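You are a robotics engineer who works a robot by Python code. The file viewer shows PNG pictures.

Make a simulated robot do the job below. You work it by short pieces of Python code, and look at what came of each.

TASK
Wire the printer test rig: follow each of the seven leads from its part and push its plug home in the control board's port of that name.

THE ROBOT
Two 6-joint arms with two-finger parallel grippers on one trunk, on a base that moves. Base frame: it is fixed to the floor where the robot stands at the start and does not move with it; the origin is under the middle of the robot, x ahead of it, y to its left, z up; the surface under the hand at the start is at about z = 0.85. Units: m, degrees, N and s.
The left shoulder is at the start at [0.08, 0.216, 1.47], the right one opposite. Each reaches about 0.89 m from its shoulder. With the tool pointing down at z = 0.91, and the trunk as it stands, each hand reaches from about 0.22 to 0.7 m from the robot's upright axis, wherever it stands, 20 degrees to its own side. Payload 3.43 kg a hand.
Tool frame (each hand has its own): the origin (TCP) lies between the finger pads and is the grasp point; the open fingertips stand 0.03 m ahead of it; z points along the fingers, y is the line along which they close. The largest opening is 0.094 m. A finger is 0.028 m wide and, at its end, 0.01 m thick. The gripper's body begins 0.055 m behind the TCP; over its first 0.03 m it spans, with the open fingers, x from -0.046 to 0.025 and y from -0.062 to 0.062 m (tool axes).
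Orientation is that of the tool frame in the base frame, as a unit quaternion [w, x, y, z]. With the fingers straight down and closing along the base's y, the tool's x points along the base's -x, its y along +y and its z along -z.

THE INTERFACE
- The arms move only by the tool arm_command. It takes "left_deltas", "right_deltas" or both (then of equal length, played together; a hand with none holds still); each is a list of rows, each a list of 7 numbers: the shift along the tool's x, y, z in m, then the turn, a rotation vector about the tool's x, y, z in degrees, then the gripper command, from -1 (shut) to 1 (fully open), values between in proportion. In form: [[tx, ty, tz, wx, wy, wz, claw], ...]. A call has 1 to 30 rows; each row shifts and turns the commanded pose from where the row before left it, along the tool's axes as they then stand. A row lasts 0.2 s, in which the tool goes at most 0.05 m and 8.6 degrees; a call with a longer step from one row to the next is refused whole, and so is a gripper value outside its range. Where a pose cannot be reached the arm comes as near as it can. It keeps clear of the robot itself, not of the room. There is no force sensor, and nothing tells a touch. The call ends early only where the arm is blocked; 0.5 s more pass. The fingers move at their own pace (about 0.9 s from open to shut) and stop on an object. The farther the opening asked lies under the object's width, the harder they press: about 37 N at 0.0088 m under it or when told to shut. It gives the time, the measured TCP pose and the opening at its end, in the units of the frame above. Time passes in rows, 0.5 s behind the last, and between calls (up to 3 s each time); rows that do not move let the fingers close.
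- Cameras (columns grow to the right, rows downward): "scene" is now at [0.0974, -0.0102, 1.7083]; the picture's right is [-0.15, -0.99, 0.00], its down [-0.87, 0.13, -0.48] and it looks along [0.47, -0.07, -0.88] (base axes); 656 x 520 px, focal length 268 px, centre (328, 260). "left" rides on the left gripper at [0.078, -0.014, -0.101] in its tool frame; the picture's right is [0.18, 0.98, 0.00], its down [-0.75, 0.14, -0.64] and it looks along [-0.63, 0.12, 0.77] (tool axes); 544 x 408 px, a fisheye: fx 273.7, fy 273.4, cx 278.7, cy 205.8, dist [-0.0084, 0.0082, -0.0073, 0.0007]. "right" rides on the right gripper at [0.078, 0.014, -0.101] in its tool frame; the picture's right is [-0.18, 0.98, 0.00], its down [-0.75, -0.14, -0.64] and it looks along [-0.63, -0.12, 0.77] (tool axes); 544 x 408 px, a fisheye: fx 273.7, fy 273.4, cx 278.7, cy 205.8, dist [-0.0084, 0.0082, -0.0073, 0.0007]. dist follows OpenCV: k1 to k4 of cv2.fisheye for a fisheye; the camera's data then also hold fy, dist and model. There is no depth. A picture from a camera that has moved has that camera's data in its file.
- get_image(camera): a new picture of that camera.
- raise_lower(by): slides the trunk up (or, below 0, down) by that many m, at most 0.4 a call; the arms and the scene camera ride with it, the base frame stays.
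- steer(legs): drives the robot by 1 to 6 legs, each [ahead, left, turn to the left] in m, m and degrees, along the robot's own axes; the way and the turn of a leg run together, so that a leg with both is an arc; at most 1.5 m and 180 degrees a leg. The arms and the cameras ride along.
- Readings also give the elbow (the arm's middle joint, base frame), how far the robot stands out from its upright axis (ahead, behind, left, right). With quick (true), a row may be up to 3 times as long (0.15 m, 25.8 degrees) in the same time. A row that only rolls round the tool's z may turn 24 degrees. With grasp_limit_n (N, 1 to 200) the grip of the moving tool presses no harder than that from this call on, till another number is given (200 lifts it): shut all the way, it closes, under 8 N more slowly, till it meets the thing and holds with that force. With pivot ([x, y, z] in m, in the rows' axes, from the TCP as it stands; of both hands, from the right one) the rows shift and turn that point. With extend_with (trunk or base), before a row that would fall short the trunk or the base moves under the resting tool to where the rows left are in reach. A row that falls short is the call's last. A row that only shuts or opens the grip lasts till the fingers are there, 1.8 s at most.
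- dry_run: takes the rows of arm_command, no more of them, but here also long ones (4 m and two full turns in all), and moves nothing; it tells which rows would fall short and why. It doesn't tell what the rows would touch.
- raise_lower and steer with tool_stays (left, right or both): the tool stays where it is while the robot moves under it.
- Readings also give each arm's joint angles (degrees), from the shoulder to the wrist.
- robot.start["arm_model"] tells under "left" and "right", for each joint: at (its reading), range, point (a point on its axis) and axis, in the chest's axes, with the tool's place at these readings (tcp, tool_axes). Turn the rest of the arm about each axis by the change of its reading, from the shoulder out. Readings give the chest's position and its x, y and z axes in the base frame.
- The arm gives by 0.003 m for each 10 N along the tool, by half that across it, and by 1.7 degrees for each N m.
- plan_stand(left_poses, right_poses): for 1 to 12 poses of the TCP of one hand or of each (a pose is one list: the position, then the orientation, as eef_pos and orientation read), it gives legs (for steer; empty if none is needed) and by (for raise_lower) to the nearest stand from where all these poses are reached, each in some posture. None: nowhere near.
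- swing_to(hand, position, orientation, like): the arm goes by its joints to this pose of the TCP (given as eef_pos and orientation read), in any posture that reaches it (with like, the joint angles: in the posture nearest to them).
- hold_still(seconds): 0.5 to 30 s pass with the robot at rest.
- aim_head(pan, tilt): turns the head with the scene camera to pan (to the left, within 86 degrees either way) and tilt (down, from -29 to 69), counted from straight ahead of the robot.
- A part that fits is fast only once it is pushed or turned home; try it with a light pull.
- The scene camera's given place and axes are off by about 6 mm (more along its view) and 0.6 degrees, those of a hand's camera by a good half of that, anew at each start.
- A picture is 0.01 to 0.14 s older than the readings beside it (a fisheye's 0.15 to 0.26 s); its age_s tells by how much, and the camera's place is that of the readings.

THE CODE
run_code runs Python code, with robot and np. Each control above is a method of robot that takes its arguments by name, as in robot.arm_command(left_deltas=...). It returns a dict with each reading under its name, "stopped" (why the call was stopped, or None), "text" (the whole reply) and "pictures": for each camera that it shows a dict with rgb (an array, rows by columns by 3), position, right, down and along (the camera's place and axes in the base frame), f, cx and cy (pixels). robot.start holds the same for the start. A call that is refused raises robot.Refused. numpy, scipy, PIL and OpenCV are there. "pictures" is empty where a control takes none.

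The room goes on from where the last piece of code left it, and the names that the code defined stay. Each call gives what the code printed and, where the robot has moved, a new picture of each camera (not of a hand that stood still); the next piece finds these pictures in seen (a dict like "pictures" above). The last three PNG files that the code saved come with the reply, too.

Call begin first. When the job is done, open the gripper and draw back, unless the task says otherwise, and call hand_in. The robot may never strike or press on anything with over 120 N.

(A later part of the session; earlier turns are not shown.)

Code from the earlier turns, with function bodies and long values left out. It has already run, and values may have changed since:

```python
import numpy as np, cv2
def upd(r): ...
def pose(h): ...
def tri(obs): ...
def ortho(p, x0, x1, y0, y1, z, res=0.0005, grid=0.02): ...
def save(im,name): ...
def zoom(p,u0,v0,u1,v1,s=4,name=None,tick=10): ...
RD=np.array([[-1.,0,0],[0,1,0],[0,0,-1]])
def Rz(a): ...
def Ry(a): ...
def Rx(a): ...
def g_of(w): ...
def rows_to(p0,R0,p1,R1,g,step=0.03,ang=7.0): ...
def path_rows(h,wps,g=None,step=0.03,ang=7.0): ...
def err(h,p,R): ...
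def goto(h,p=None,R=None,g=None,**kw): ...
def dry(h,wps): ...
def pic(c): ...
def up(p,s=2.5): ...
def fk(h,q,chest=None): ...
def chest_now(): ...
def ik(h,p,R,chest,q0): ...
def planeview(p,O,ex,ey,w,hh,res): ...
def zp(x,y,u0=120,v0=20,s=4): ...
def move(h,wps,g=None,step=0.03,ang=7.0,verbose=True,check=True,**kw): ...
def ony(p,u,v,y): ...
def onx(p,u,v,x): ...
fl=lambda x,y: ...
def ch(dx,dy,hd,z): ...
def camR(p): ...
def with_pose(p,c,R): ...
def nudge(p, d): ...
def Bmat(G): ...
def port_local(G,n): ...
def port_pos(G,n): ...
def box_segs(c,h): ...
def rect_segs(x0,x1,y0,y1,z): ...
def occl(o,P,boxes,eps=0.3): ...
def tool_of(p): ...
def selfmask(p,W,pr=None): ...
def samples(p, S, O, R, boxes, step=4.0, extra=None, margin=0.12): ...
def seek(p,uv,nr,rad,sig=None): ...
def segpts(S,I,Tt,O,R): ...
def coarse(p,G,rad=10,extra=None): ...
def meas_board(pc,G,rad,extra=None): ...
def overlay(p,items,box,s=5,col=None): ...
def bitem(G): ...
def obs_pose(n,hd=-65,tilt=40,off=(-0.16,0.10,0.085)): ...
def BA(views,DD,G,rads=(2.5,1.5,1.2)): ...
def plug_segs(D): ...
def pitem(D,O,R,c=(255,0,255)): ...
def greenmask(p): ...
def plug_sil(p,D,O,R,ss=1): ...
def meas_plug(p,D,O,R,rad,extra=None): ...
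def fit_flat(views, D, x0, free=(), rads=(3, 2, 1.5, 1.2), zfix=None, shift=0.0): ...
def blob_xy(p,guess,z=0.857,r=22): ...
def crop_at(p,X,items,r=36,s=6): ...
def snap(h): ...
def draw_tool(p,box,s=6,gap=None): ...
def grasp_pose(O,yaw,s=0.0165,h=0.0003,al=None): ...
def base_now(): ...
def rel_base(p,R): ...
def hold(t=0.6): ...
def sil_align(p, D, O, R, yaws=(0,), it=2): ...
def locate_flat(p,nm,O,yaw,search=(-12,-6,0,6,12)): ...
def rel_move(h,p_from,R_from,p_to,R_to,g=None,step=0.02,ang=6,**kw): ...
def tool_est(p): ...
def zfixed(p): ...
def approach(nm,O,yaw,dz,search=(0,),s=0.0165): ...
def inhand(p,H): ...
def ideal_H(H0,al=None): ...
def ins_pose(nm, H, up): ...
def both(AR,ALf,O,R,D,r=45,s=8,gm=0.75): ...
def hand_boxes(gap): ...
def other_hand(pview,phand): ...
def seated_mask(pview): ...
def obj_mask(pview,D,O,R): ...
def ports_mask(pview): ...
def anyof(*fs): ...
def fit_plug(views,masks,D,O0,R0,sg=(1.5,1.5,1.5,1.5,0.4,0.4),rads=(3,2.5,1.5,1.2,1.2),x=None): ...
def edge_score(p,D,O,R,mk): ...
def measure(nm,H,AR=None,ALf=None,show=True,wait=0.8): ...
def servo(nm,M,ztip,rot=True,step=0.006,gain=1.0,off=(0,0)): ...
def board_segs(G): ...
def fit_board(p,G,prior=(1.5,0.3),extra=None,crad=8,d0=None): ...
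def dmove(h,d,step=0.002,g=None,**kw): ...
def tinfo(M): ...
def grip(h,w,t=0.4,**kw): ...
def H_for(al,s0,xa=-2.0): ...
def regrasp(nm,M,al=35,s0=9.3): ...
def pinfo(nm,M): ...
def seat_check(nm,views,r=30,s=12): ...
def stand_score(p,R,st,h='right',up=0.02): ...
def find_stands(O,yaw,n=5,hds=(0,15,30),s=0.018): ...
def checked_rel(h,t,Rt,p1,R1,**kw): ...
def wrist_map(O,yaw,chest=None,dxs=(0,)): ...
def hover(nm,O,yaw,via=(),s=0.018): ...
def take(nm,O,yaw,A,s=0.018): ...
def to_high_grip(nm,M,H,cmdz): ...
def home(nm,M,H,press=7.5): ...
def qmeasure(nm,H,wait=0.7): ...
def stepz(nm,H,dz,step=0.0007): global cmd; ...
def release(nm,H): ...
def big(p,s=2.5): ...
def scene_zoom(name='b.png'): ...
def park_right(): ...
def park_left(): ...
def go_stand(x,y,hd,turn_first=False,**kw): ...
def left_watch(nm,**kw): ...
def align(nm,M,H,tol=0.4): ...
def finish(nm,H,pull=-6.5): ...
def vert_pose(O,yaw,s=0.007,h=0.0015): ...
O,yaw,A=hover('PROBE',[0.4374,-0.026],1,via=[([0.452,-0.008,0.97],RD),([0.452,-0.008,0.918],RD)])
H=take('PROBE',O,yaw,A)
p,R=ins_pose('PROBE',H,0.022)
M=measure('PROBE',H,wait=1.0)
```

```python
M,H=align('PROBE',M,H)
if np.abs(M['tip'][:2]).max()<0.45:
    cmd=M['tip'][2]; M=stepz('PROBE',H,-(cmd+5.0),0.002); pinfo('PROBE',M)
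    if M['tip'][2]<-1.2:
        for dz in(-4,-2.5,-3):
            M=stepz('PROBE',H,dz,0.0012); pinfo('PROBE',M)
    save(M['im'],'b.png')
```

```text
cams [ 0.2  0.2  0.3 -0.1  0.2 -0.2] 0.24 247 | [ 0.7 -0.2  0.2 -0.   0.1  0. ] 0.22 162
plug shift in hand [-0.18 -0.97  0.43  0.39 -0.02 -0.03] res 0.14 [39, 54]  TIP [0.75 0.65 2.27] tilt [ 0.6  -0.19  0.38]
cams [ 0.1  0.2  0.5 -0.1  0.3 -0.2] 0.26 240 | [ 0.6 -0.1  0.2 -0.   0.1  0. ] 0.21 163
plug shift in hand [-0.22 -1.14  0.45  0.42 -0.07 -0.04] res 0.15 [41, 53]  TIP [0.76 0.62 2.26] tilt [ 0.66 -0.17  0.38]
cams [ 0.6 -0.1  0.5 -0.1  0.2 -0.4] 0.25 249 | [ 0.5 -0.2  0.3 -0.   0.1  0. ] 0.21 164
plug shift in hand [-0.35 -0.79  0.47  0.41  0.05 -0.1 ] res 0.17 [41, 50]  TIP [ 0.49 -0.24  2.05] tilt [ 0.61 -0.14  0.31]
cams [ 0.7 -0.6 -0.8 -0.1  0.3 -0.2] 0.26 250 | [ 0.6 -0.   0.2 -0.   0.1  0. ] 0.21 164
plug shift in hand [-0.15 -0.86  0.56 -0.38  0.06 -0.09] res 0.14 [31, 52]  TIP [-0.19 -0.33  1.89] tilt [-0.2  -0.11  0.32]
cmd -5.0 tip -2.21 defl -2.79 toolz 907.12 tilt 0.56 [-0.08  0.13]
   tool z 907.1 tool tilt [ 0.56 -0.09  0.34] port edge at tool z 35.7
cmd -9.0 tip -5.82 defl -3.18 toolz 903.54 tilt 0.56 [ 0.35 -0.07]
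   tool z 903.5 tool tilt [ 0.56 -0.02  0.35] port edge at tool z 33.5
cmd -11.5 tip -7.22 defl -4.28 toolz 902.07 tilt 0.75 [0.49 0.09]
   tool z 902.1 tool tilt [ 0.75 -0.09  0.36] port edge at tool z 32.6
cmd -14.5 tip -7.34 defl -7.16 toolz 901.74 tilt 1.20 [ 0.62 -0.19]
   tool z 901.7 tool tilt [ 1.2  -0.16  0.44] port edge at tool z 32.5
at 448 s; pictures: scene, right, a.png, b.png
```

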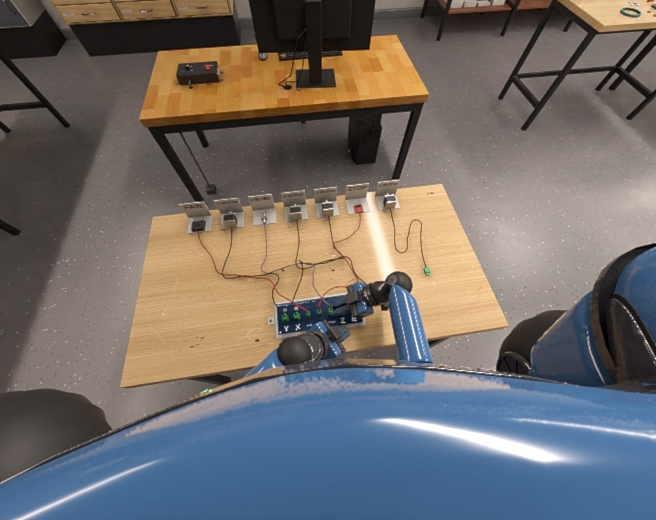

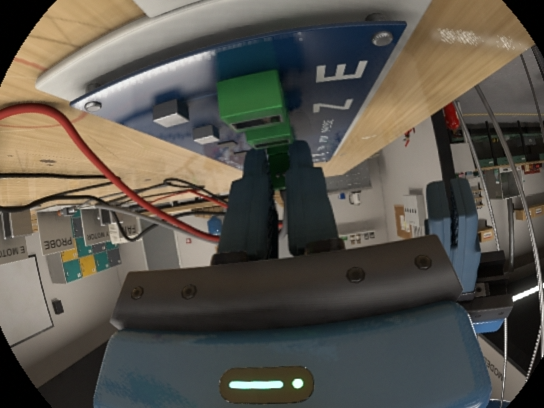

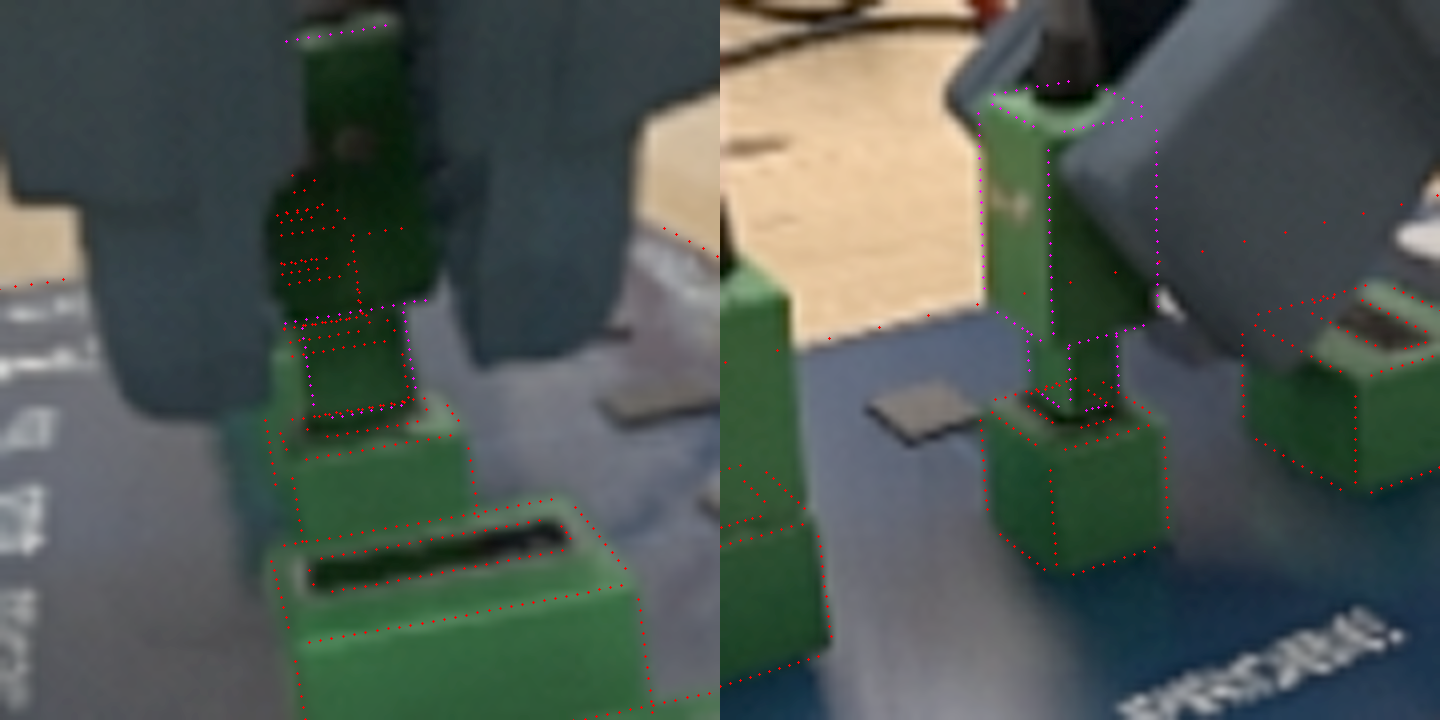

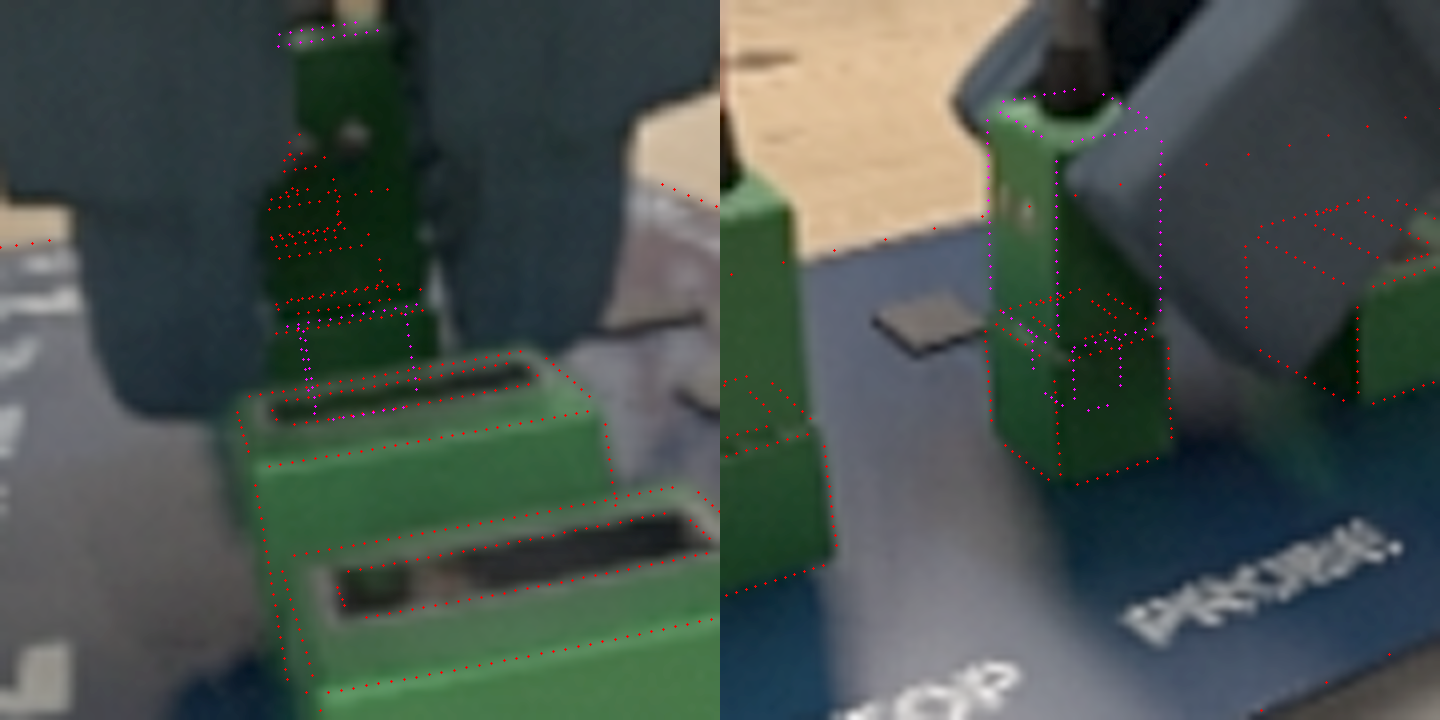

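```python
finish('PROBE',H,pull=-6.8)
S=scene_zoom()
```

```text
cmd -8.5 tip -7.45 defl -1.05 toolz 902.19 tilt 0.29 [0.04 0.19]
cmd -6.8 tip -7.48 defl 0.68 toolz 902.26 tilt 0.24 [0.07 0.28]
cmd -13.0 tip -7.31 defl -5.69 toolz 901.95 tilt 0.87 [0.51 0.06]
held pull: True
gap 0.0197
after opening tip [-0.24 -0.22 -7.97] tool z 899.8
PROBE shoulder over port [ 0.24 -0.31  0.45] tilt [-0.1 -0.8 -0.6] res 0.19 [51, 58]
at 460 s; pictures: scene, right, a.png, b.png
```

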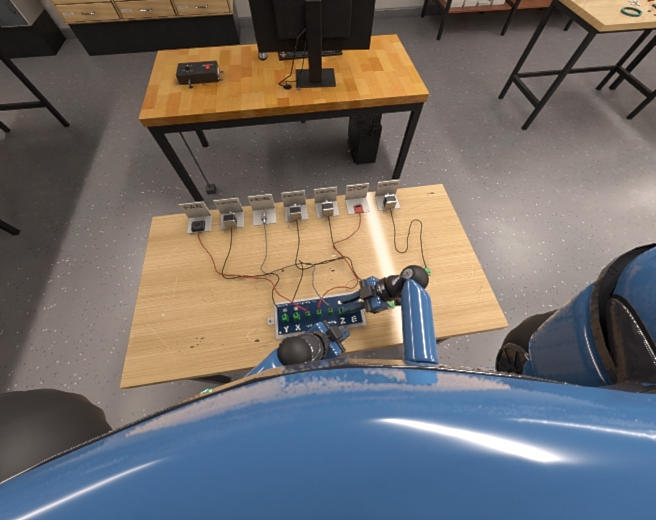

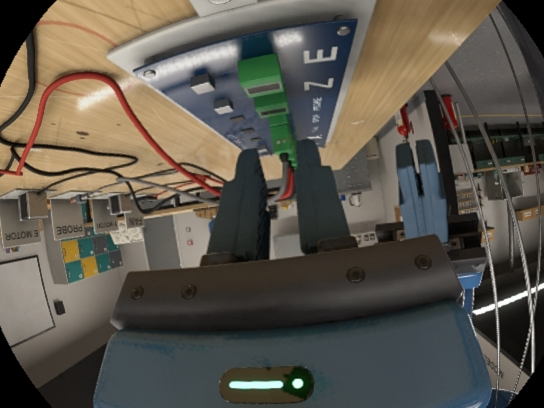

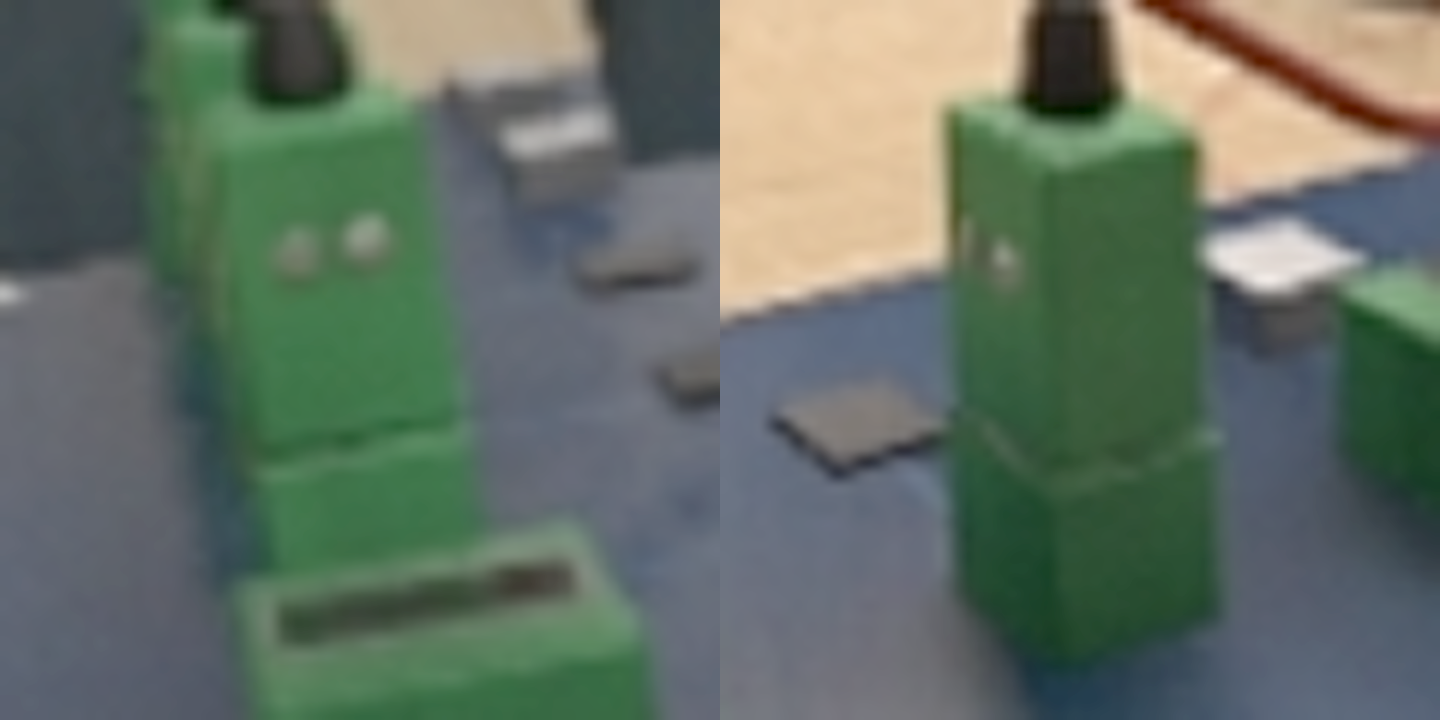

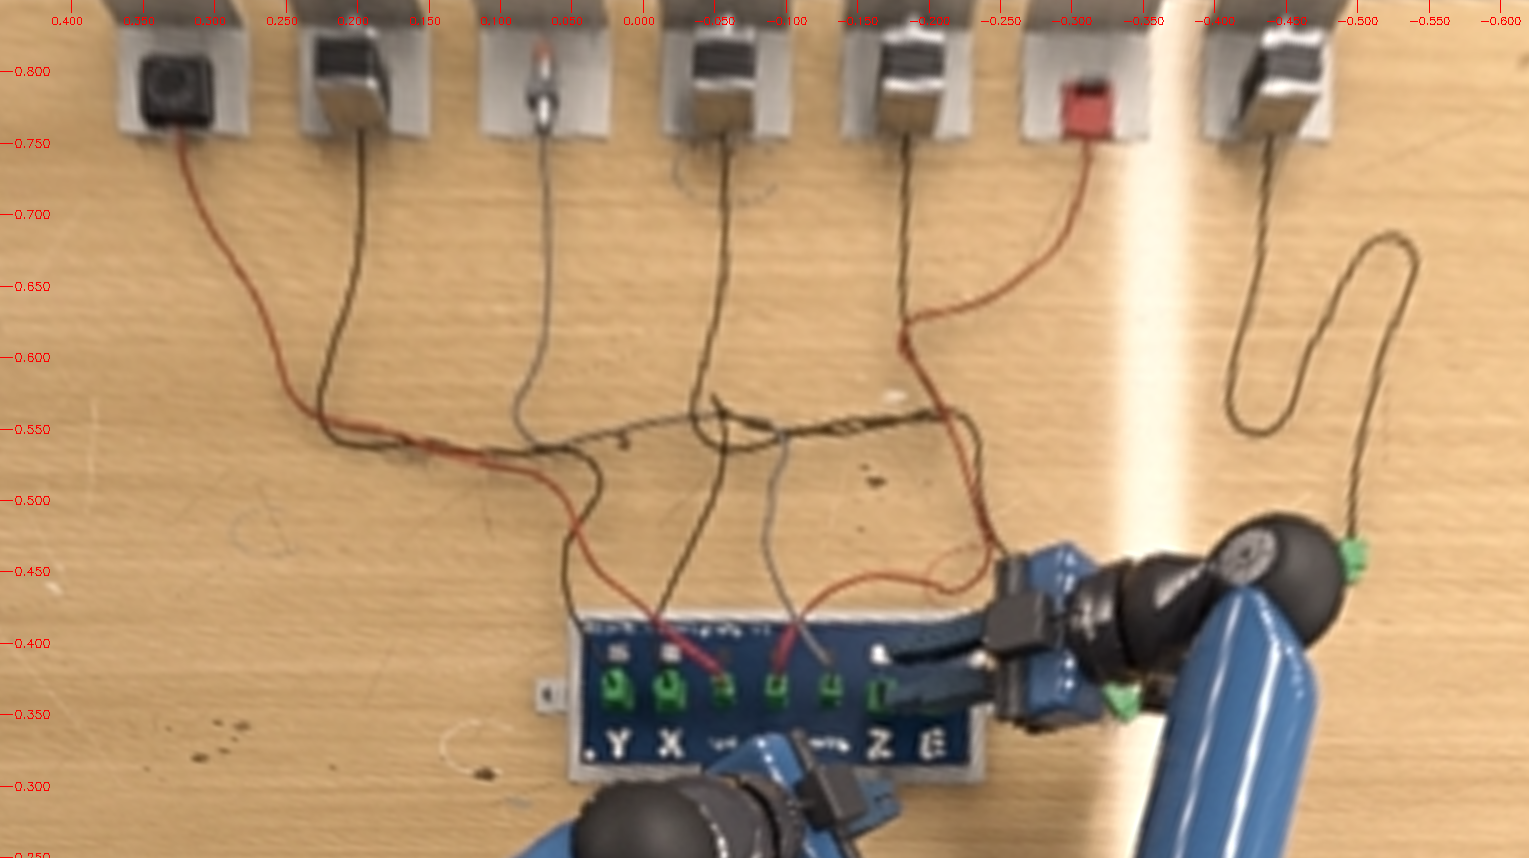

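```python
p,R=pose('right')
move('right',[(p+[-0.01,-0.02,0.05],R),([0.37,-0.28,1.0],Rz(50)@Ry(-35)@RD),([0.40,-0.42,1.0],Ry(-12)@RD)])
park_left()
go_stand(0.075,-0.02,0)
wrist_map([0.436,-0.497],0)
O,yaw,A=hover('Z',[0.436,-0.497],0,via=[([0.455,-0.495,0.95],RD)])
```

```text
right at [0.3991, -0.4215, 1.0019] err [-0.9 -1.5  1.9] [-0.31  0.41 -0.38] gap 0.0197 q [25.3, -5.1, 0.0, 119.4, 4.8, -103.6, -23.5]
left at [0.4184, 0.2115, 1.0764] err [-2.1  2.8 -3.6] [-0.16  0.44  0.12] gap 0.0024 q [21.6, -13.5, 0.0, 135.6, 17.3, -91.6, -26.1]
base [ 0.077 -0.021 -0.166] 1.4707 [0.496, 0.2615, 1.0769] [0.4767, -0.3711, 1.0017]
0 0    -92   -98  -102  -104  -106  -106  -105   -99
0 0.015    -94  -101  -105  -107  -109  -109  -109  -107
0 0.03    -97  -103  -108  -110  -112  -113  -113  -112
0 0.05   -101  -107  -111  -114  x  3  x  6  x  7  x  5
right at [0.4521, -0.4972, 0.9026] err [-1.3 -0.2 -0.8] [ 0.09  0.01 -0.14] gap 0.0329 q [34.3, 17.4, 0.0, 71.4, -13.9, -108.6, -36.5]
Z flat at [ 436.6 -491.9  855.6   -1.7] res 0.22 cover 0.55
at 473 s; pictures: scene, right, left, a.png
```

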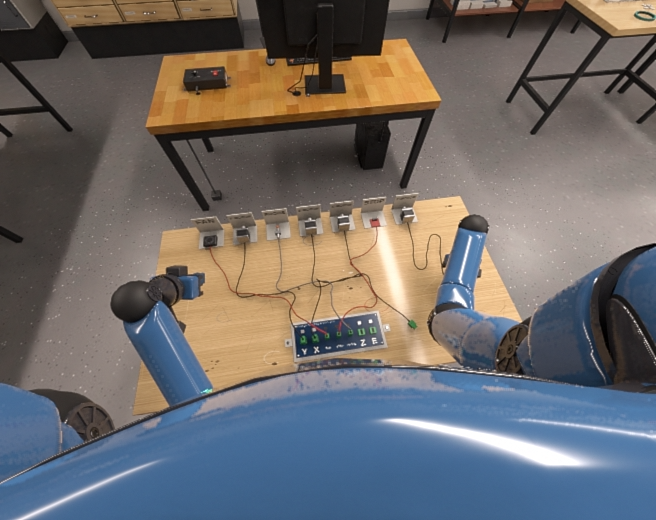

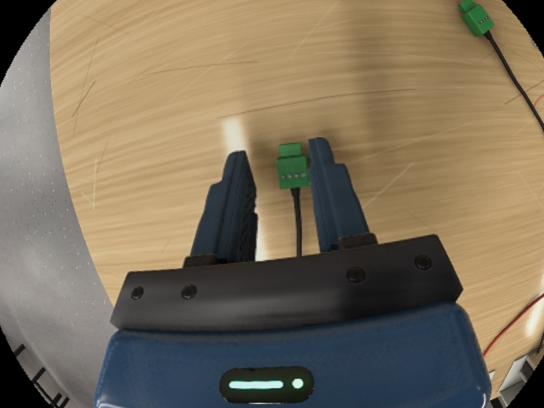

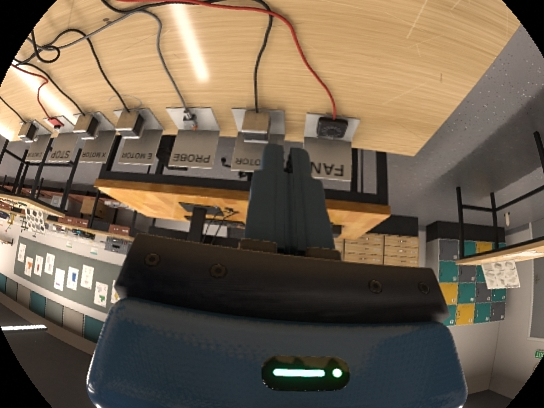

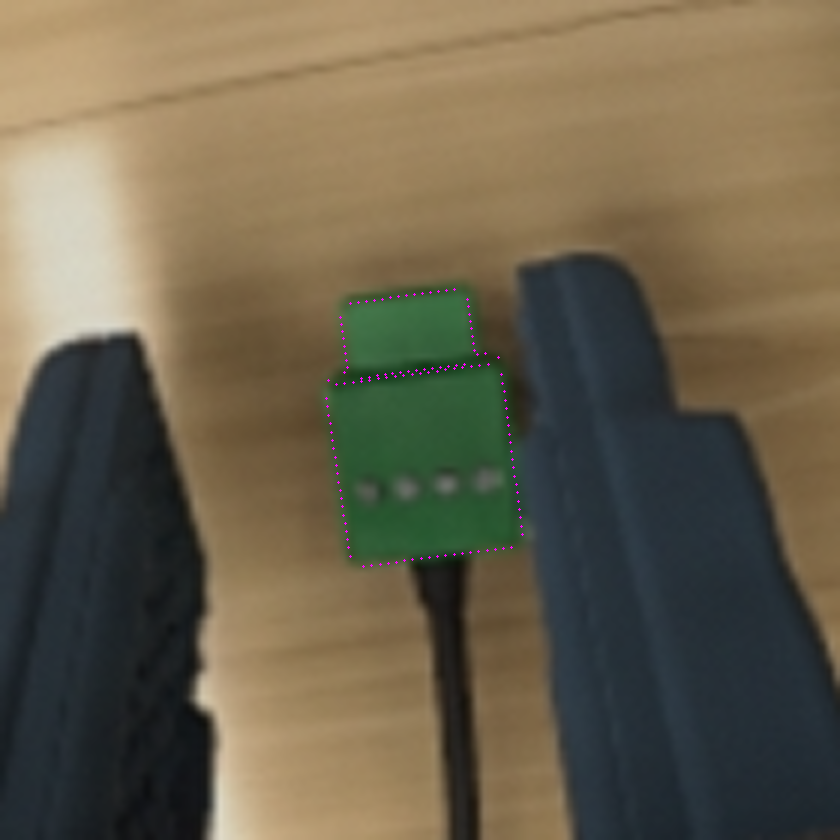

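```python
H=take('Z',O,yaw,A); print(H[0]*1000)
```

```text
Z flat at [ 436.1 -491.9  855.6   -3.2] res 0.18 cover 0.53
   corner s,side,h [18.9 -0.1] 7.2 q [30.3, 31.3, 0.0, 40.8, -19.1, -107.5, -28.8]
Z flat at [ 436.4 -492.1  855.6   -2.8] res 0.21 cover 0.53
   corner s,side,h [17.2  0.7] 1.1 q [30.5, 32.1, 0.0, 38.2, -18.4, -106.0, -27.5]
gap 0.0177
right at [0.4433, -0.4927, 0.9307] err [ 0.3 -0.3 -0.7] [ 0.11  0.5  -0.24] gap 0.0177 q [39.4, 7.1, 0.0, 93.2, -3.4, -104.7, -37.4]
gap 0.0177
[ 2.10670165  0.         37.61634726]
at 481 s; pictures: scene, right, a.png
```

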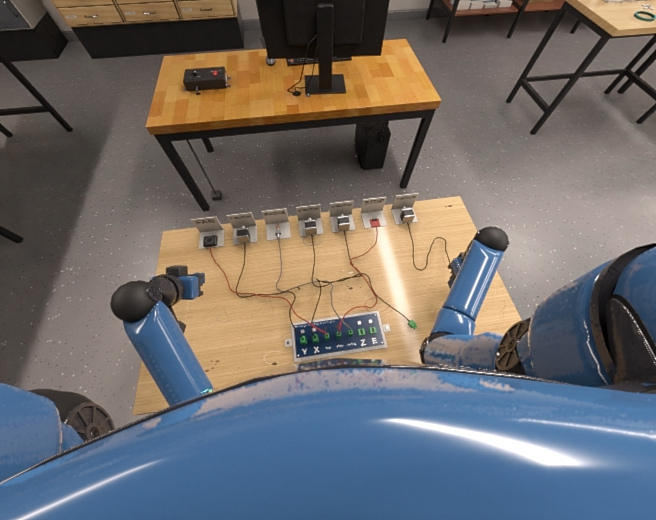

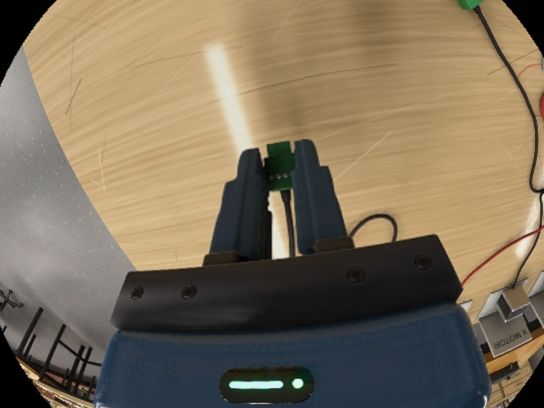

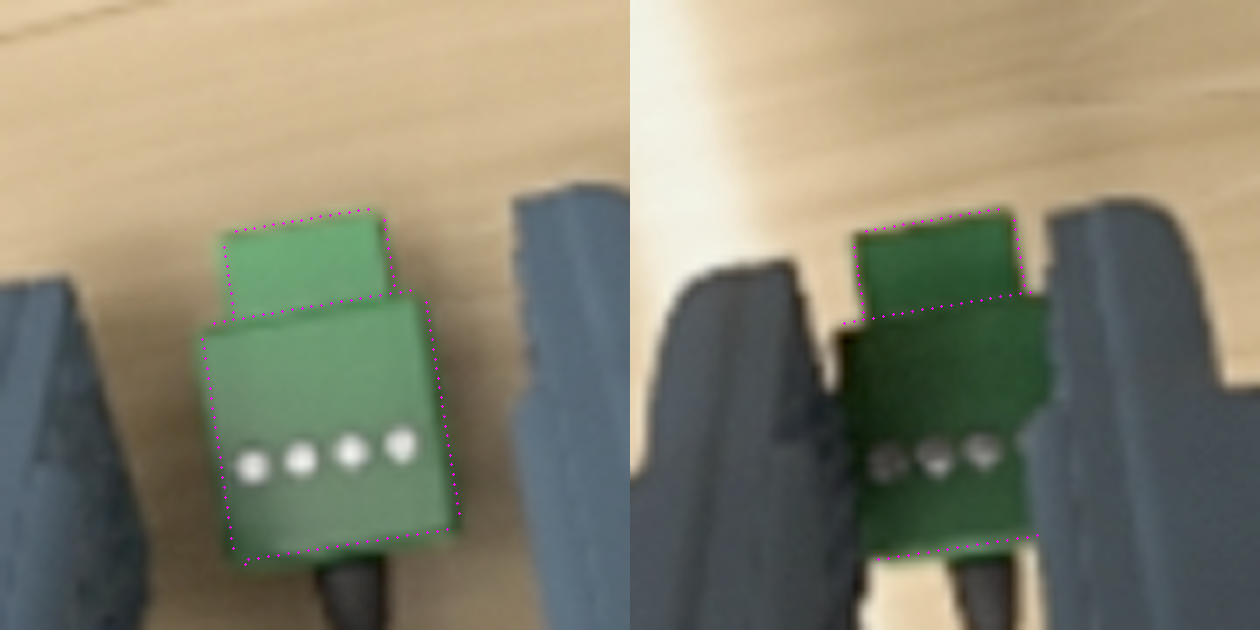

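```python
move('right',[([0.46,-0.47,0.97],Ry(-10)@RD),([0.48,-0.38,1.0],Rz(15)@Ry(-30)@RD)],step=0.015,ang=6)
go_stand(0.0,-0.107,0.0,tool_stays='right')
p,R=ins_pose('Z',H,0.022)
move('right',[([0.46,-0.24,1.02],Rz(35)@Ry(-42)@RD),([0.39,-0.19,1.015],Rz(70)@Ry(-48)@RD),(p+[0,-0.003,0.06],R)],step=0.015,ang=6)
hold(); S=scene_zoom()
```

```text
right at [0.4806, -0.3766, 0.9987] err [ 0.6  3.4 -1.3] [-0.04 -0.15 -0.15] gap 0.0177 q [35.9, -10.8, 0.0, 120.0, 22.9, -89.3, -47.2]
base [-0.001 -0.109 -0.155] 1.4683 [0.4165, 0.1745, 1.0768] [0.4805, -0.3789, 0.9983]
right at [0.3427, -0.1957, 0.9848] err [-0.2  1.   1.4] [-0.13 -0.01 -0.14] gap 0.0177 q [6.1, -14.6, 0.0, 112.6, 50.5, -99.6, -87.7]
at 492 s; pictures: scene, right, left, b.png
```

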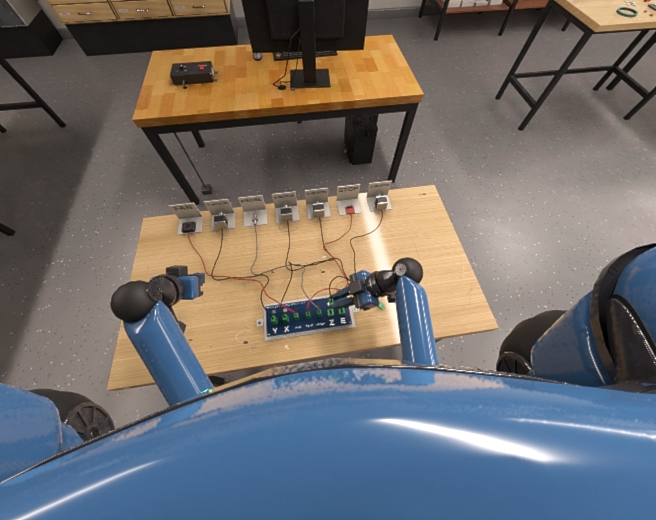

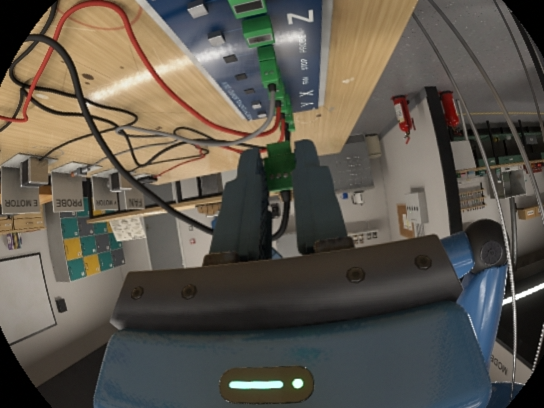

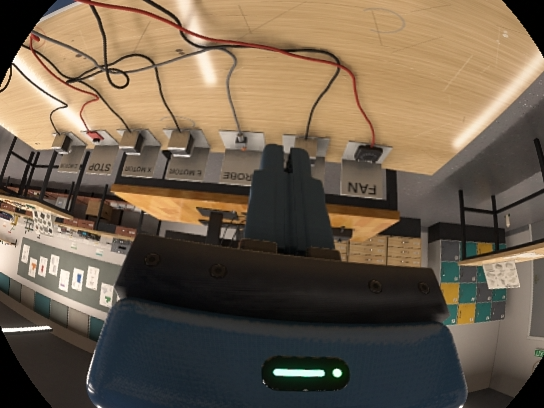

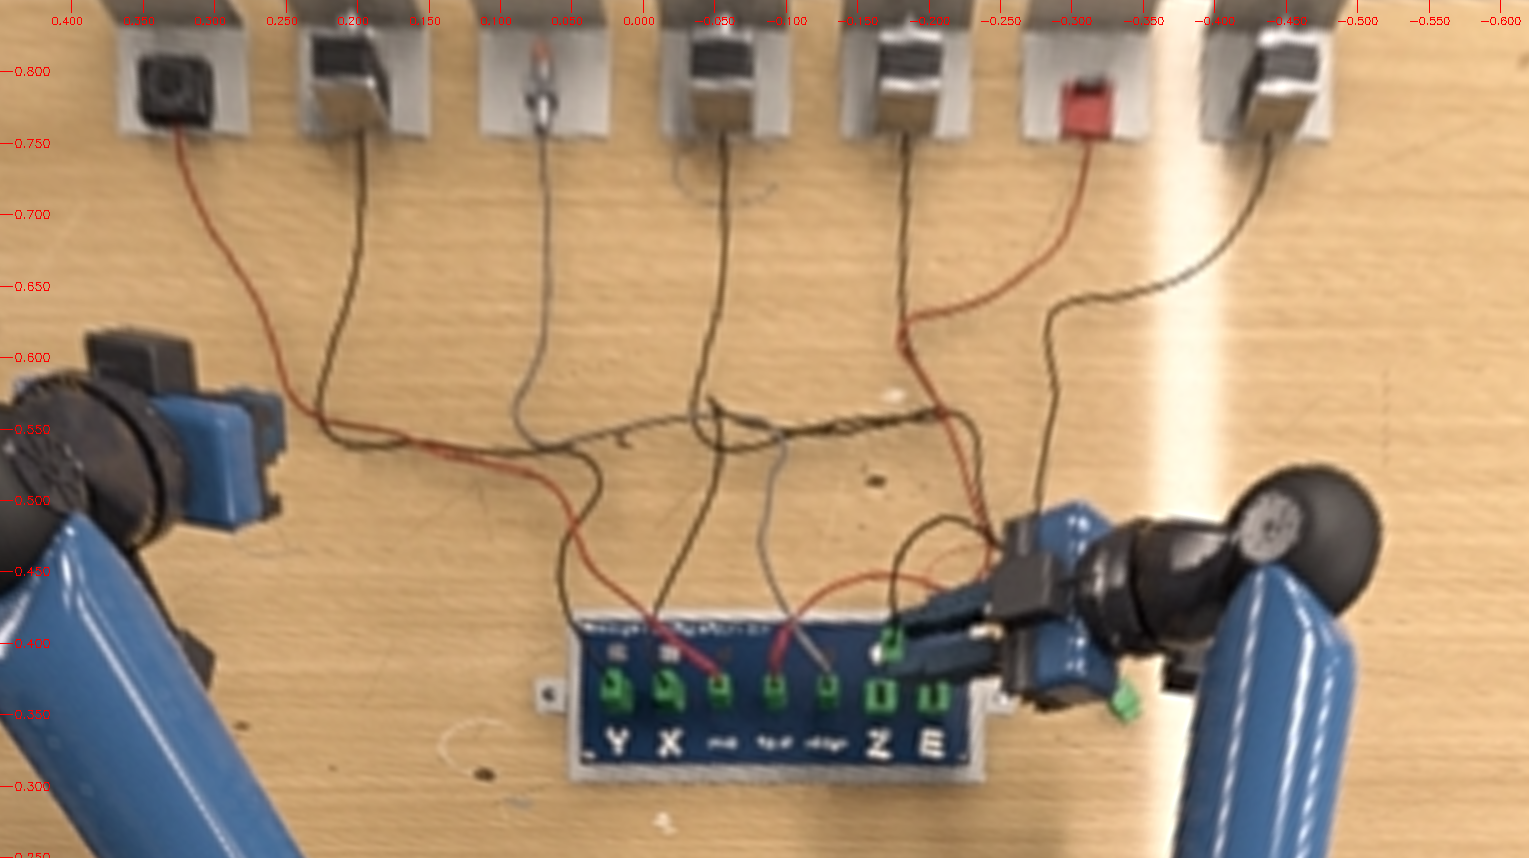

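```python
move('right',[(p,R)],step=0.01)
left_watch('Z')
M=measure('Z',H,wait=1.0)
```

```text
right at [0.3411, -0.1931, 0.9229] err [-1.8  0.6 -0.5] [ 0.05 -0.03  0.3 ] gap 0.0177 q [5.5, -13.7, 0.0, 100.8, 49.7, -92.5, -96.0]
left at [0.2529, -0.1819, 0.9335] err [ 0.9 -2.7  0.3] [ 0.03 -0.11 -0.  ] gap 0.0024 q [-55.5, -23.6, 0.0, 114.6, 7.6, -51.6, -12.0]
cams [ 0.2  0.8 -0.8 -0.1 -0.  -0.1] 0.2 199 | [-0.4 -0.6 -0.3 -0.1  0.   0.1] 0.18 158
plug shift in hand [ 0.27  0.85 -0.31 -0.47  0.09 -0.1 ] res 0.17 [49, 75]  TIP [-2.02  2.11 15.48] tilt [-0.39 -0.01  0.11]
at 498 s; pictures: scene, right, left, a.png
```

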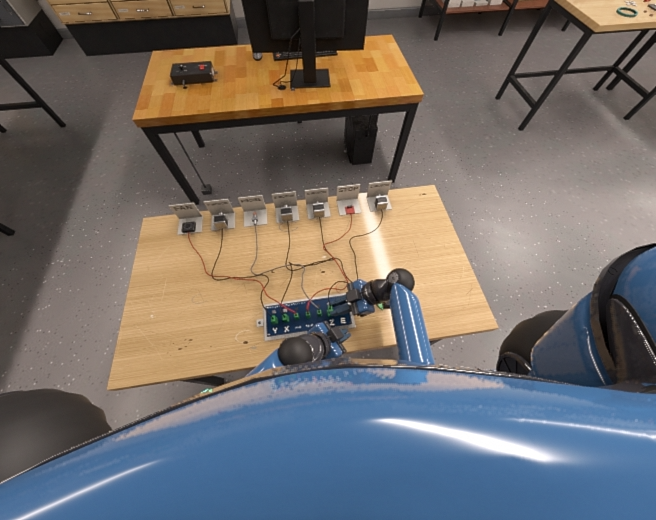

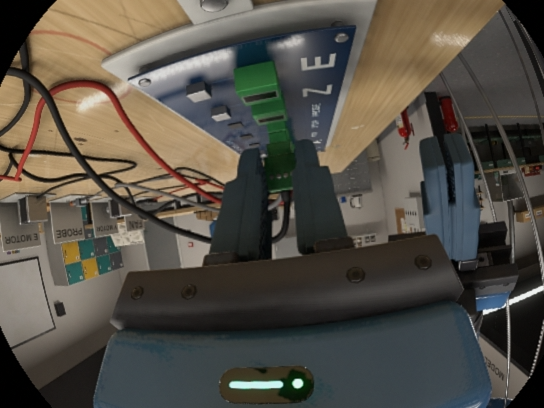

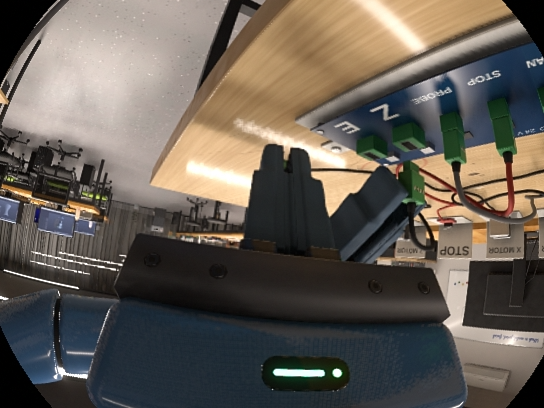

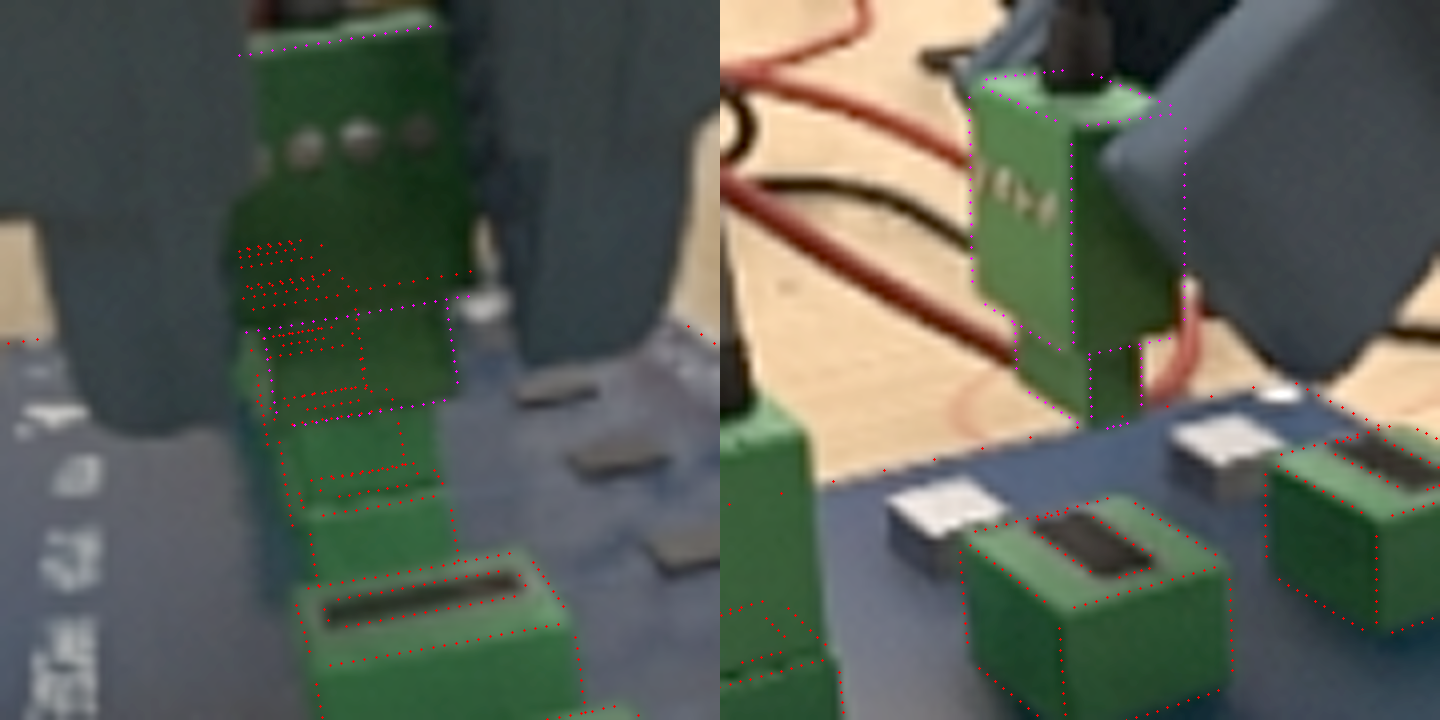

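```python
M,H=align('Z',M,H)
if np.abs(M['tip'][:2]).max()<0.45:
    cmd=M['tip'][2]; M=stepz('Z',H,-(cmd+5.0),0.002); pinfo('Z',M)
    if M['tip'][2]<-1.2:
        M=stepz('Z',H,-2.5,0.0012); pinfo('Z',M)
    save(M['im'],'b.png')
```

```text
cams [ 0.3 -0.7  0.8 -0.   0.1 -0.3] 0.23 164 | [-0.3 -0.5 -0.3 -0.1  0.   0.1] 0.17 127
plug shift in hand [-0.04 -0.12  0.32  0.57 -0.02 -0.16] res 0.2 [54, 68]  TIP [0.34 0.16 2.74] tilt [ 0.63 -0.16  0.14]
cmd -5.0 tip -2.27 defl -2.73 toolz 906.66 tilt 0.53 [0.01 0.26]
   tool z 906.7 tool tilt [ 0.53 -0.21  0.42] port edge at tool z 34.3
cmd -7.5 tip -4.67 defl -2.83 toolz 904.23 tilt 0.58 [0.14 0.45]
   tool z 904.2 tool tilt [ 0.58 -0.21  0.52] port edge at tool z 32.8
at 504 s; pictures: scene, right, a.png, b.png
```

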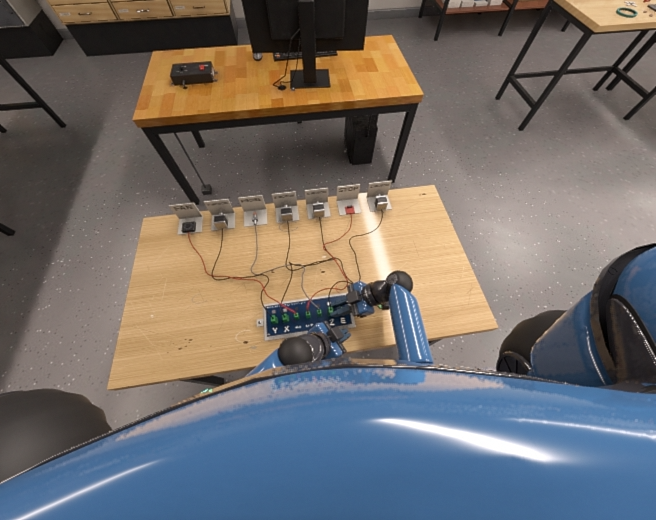

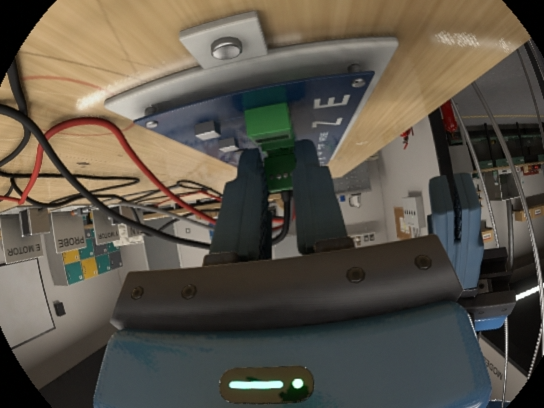

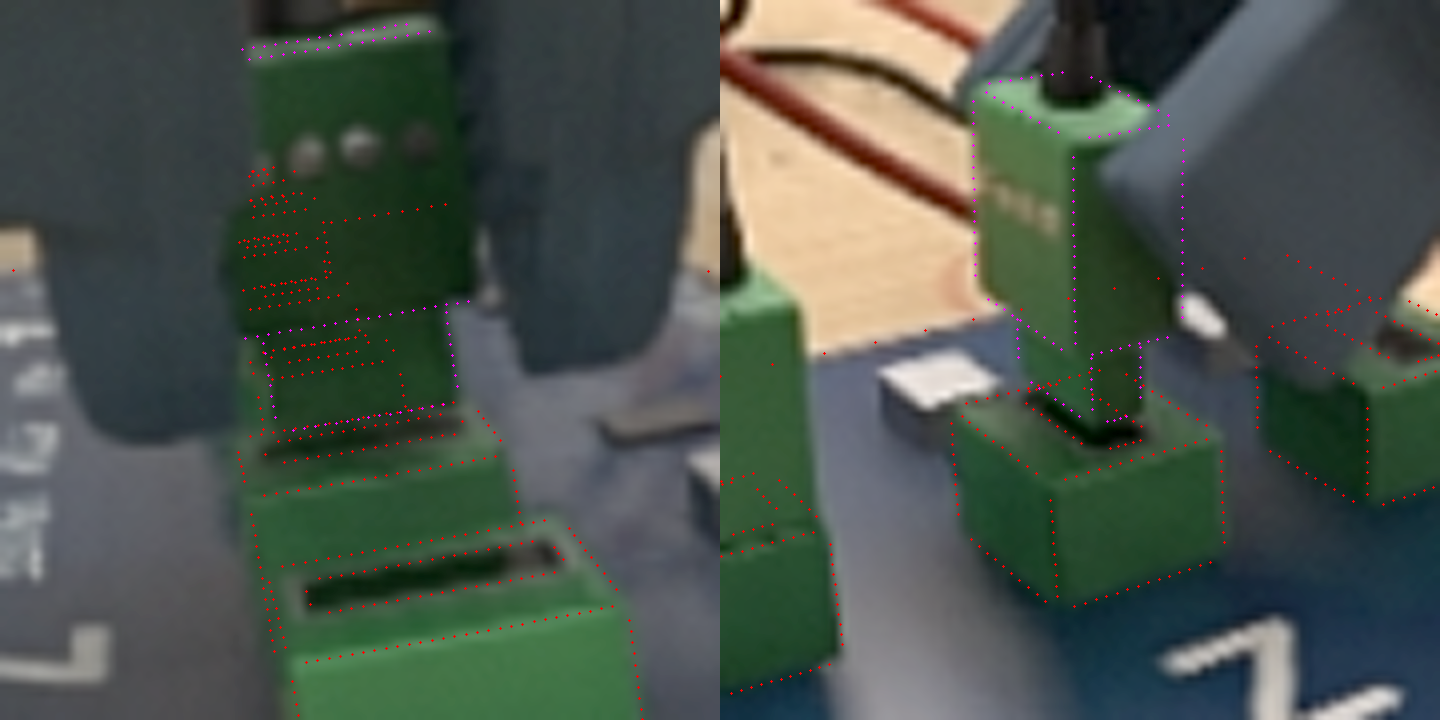

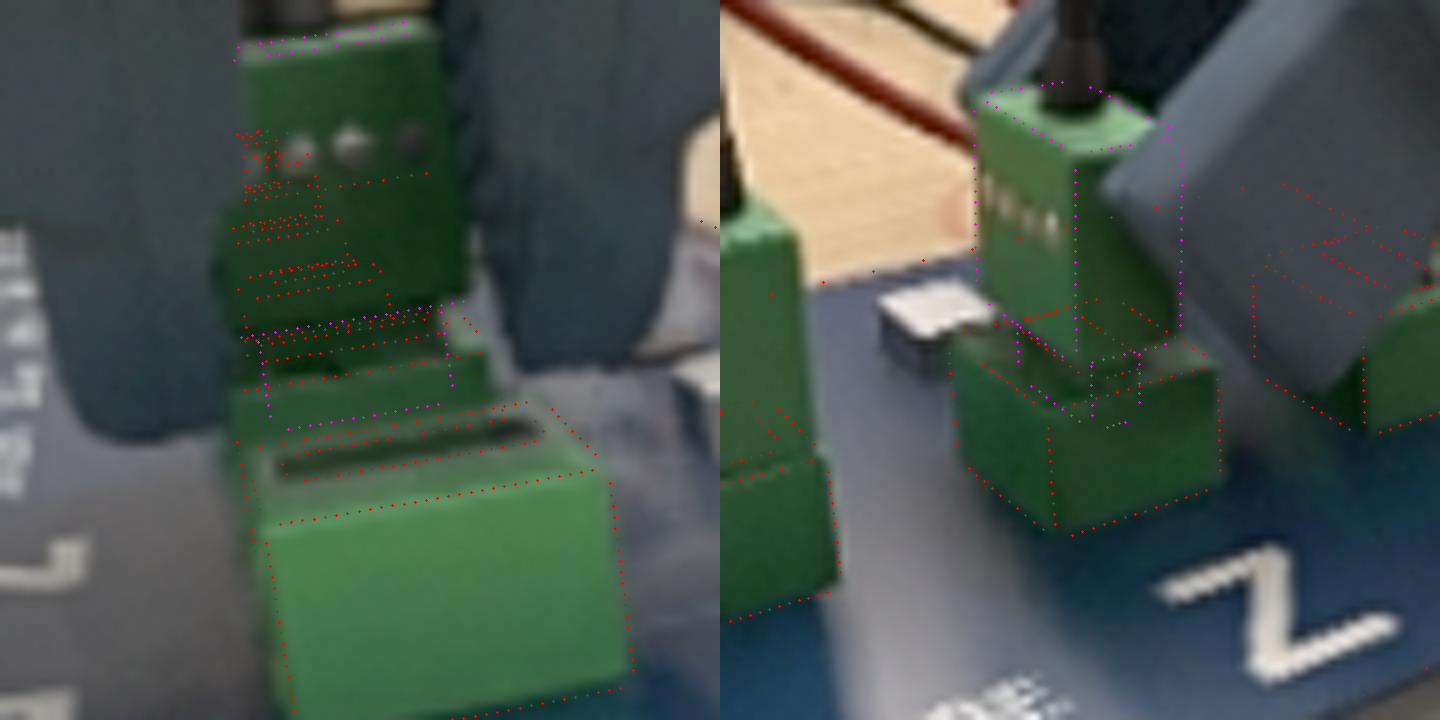

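```python
M,H=to_high_grip('Z',M,H,cmd)
```

```text
gap 0.0238
cams [-0.1  0.6 -0.1  0.   0.  -0.4] 0.26 143 | [-0.1  0.3  0.2 -0.1  0.   0.1] 0.17 105
plug shift in hand [-0.02 -0.22  0.67 -0.57  0.56 -0.2 ] res 0.22 [63, 61]  TIP [-0.13  0.1  -4.61] tilt [-0.39  0.32  0.14]
cams [ 0.7  0.7  0.3  0.1 -0.   0.5] 0.23 151 | [-0.1  0.2  0.3 -0.1  0.   0.1] 0.19 122
plug shift in hand [ 0.36 -2.09  0.25 -0.75  0.01 -0.08] res 0.1 [52, 26]  TIP [ 2.28 -1.4  -3.68] tilt [-0.51  1.2  -0.09]
[ 4.88927646 -0.35927543 36.69980717] [ 3.33426086  0.         38.11811401]
at 509 s; pictures: scene, right, a.png
```

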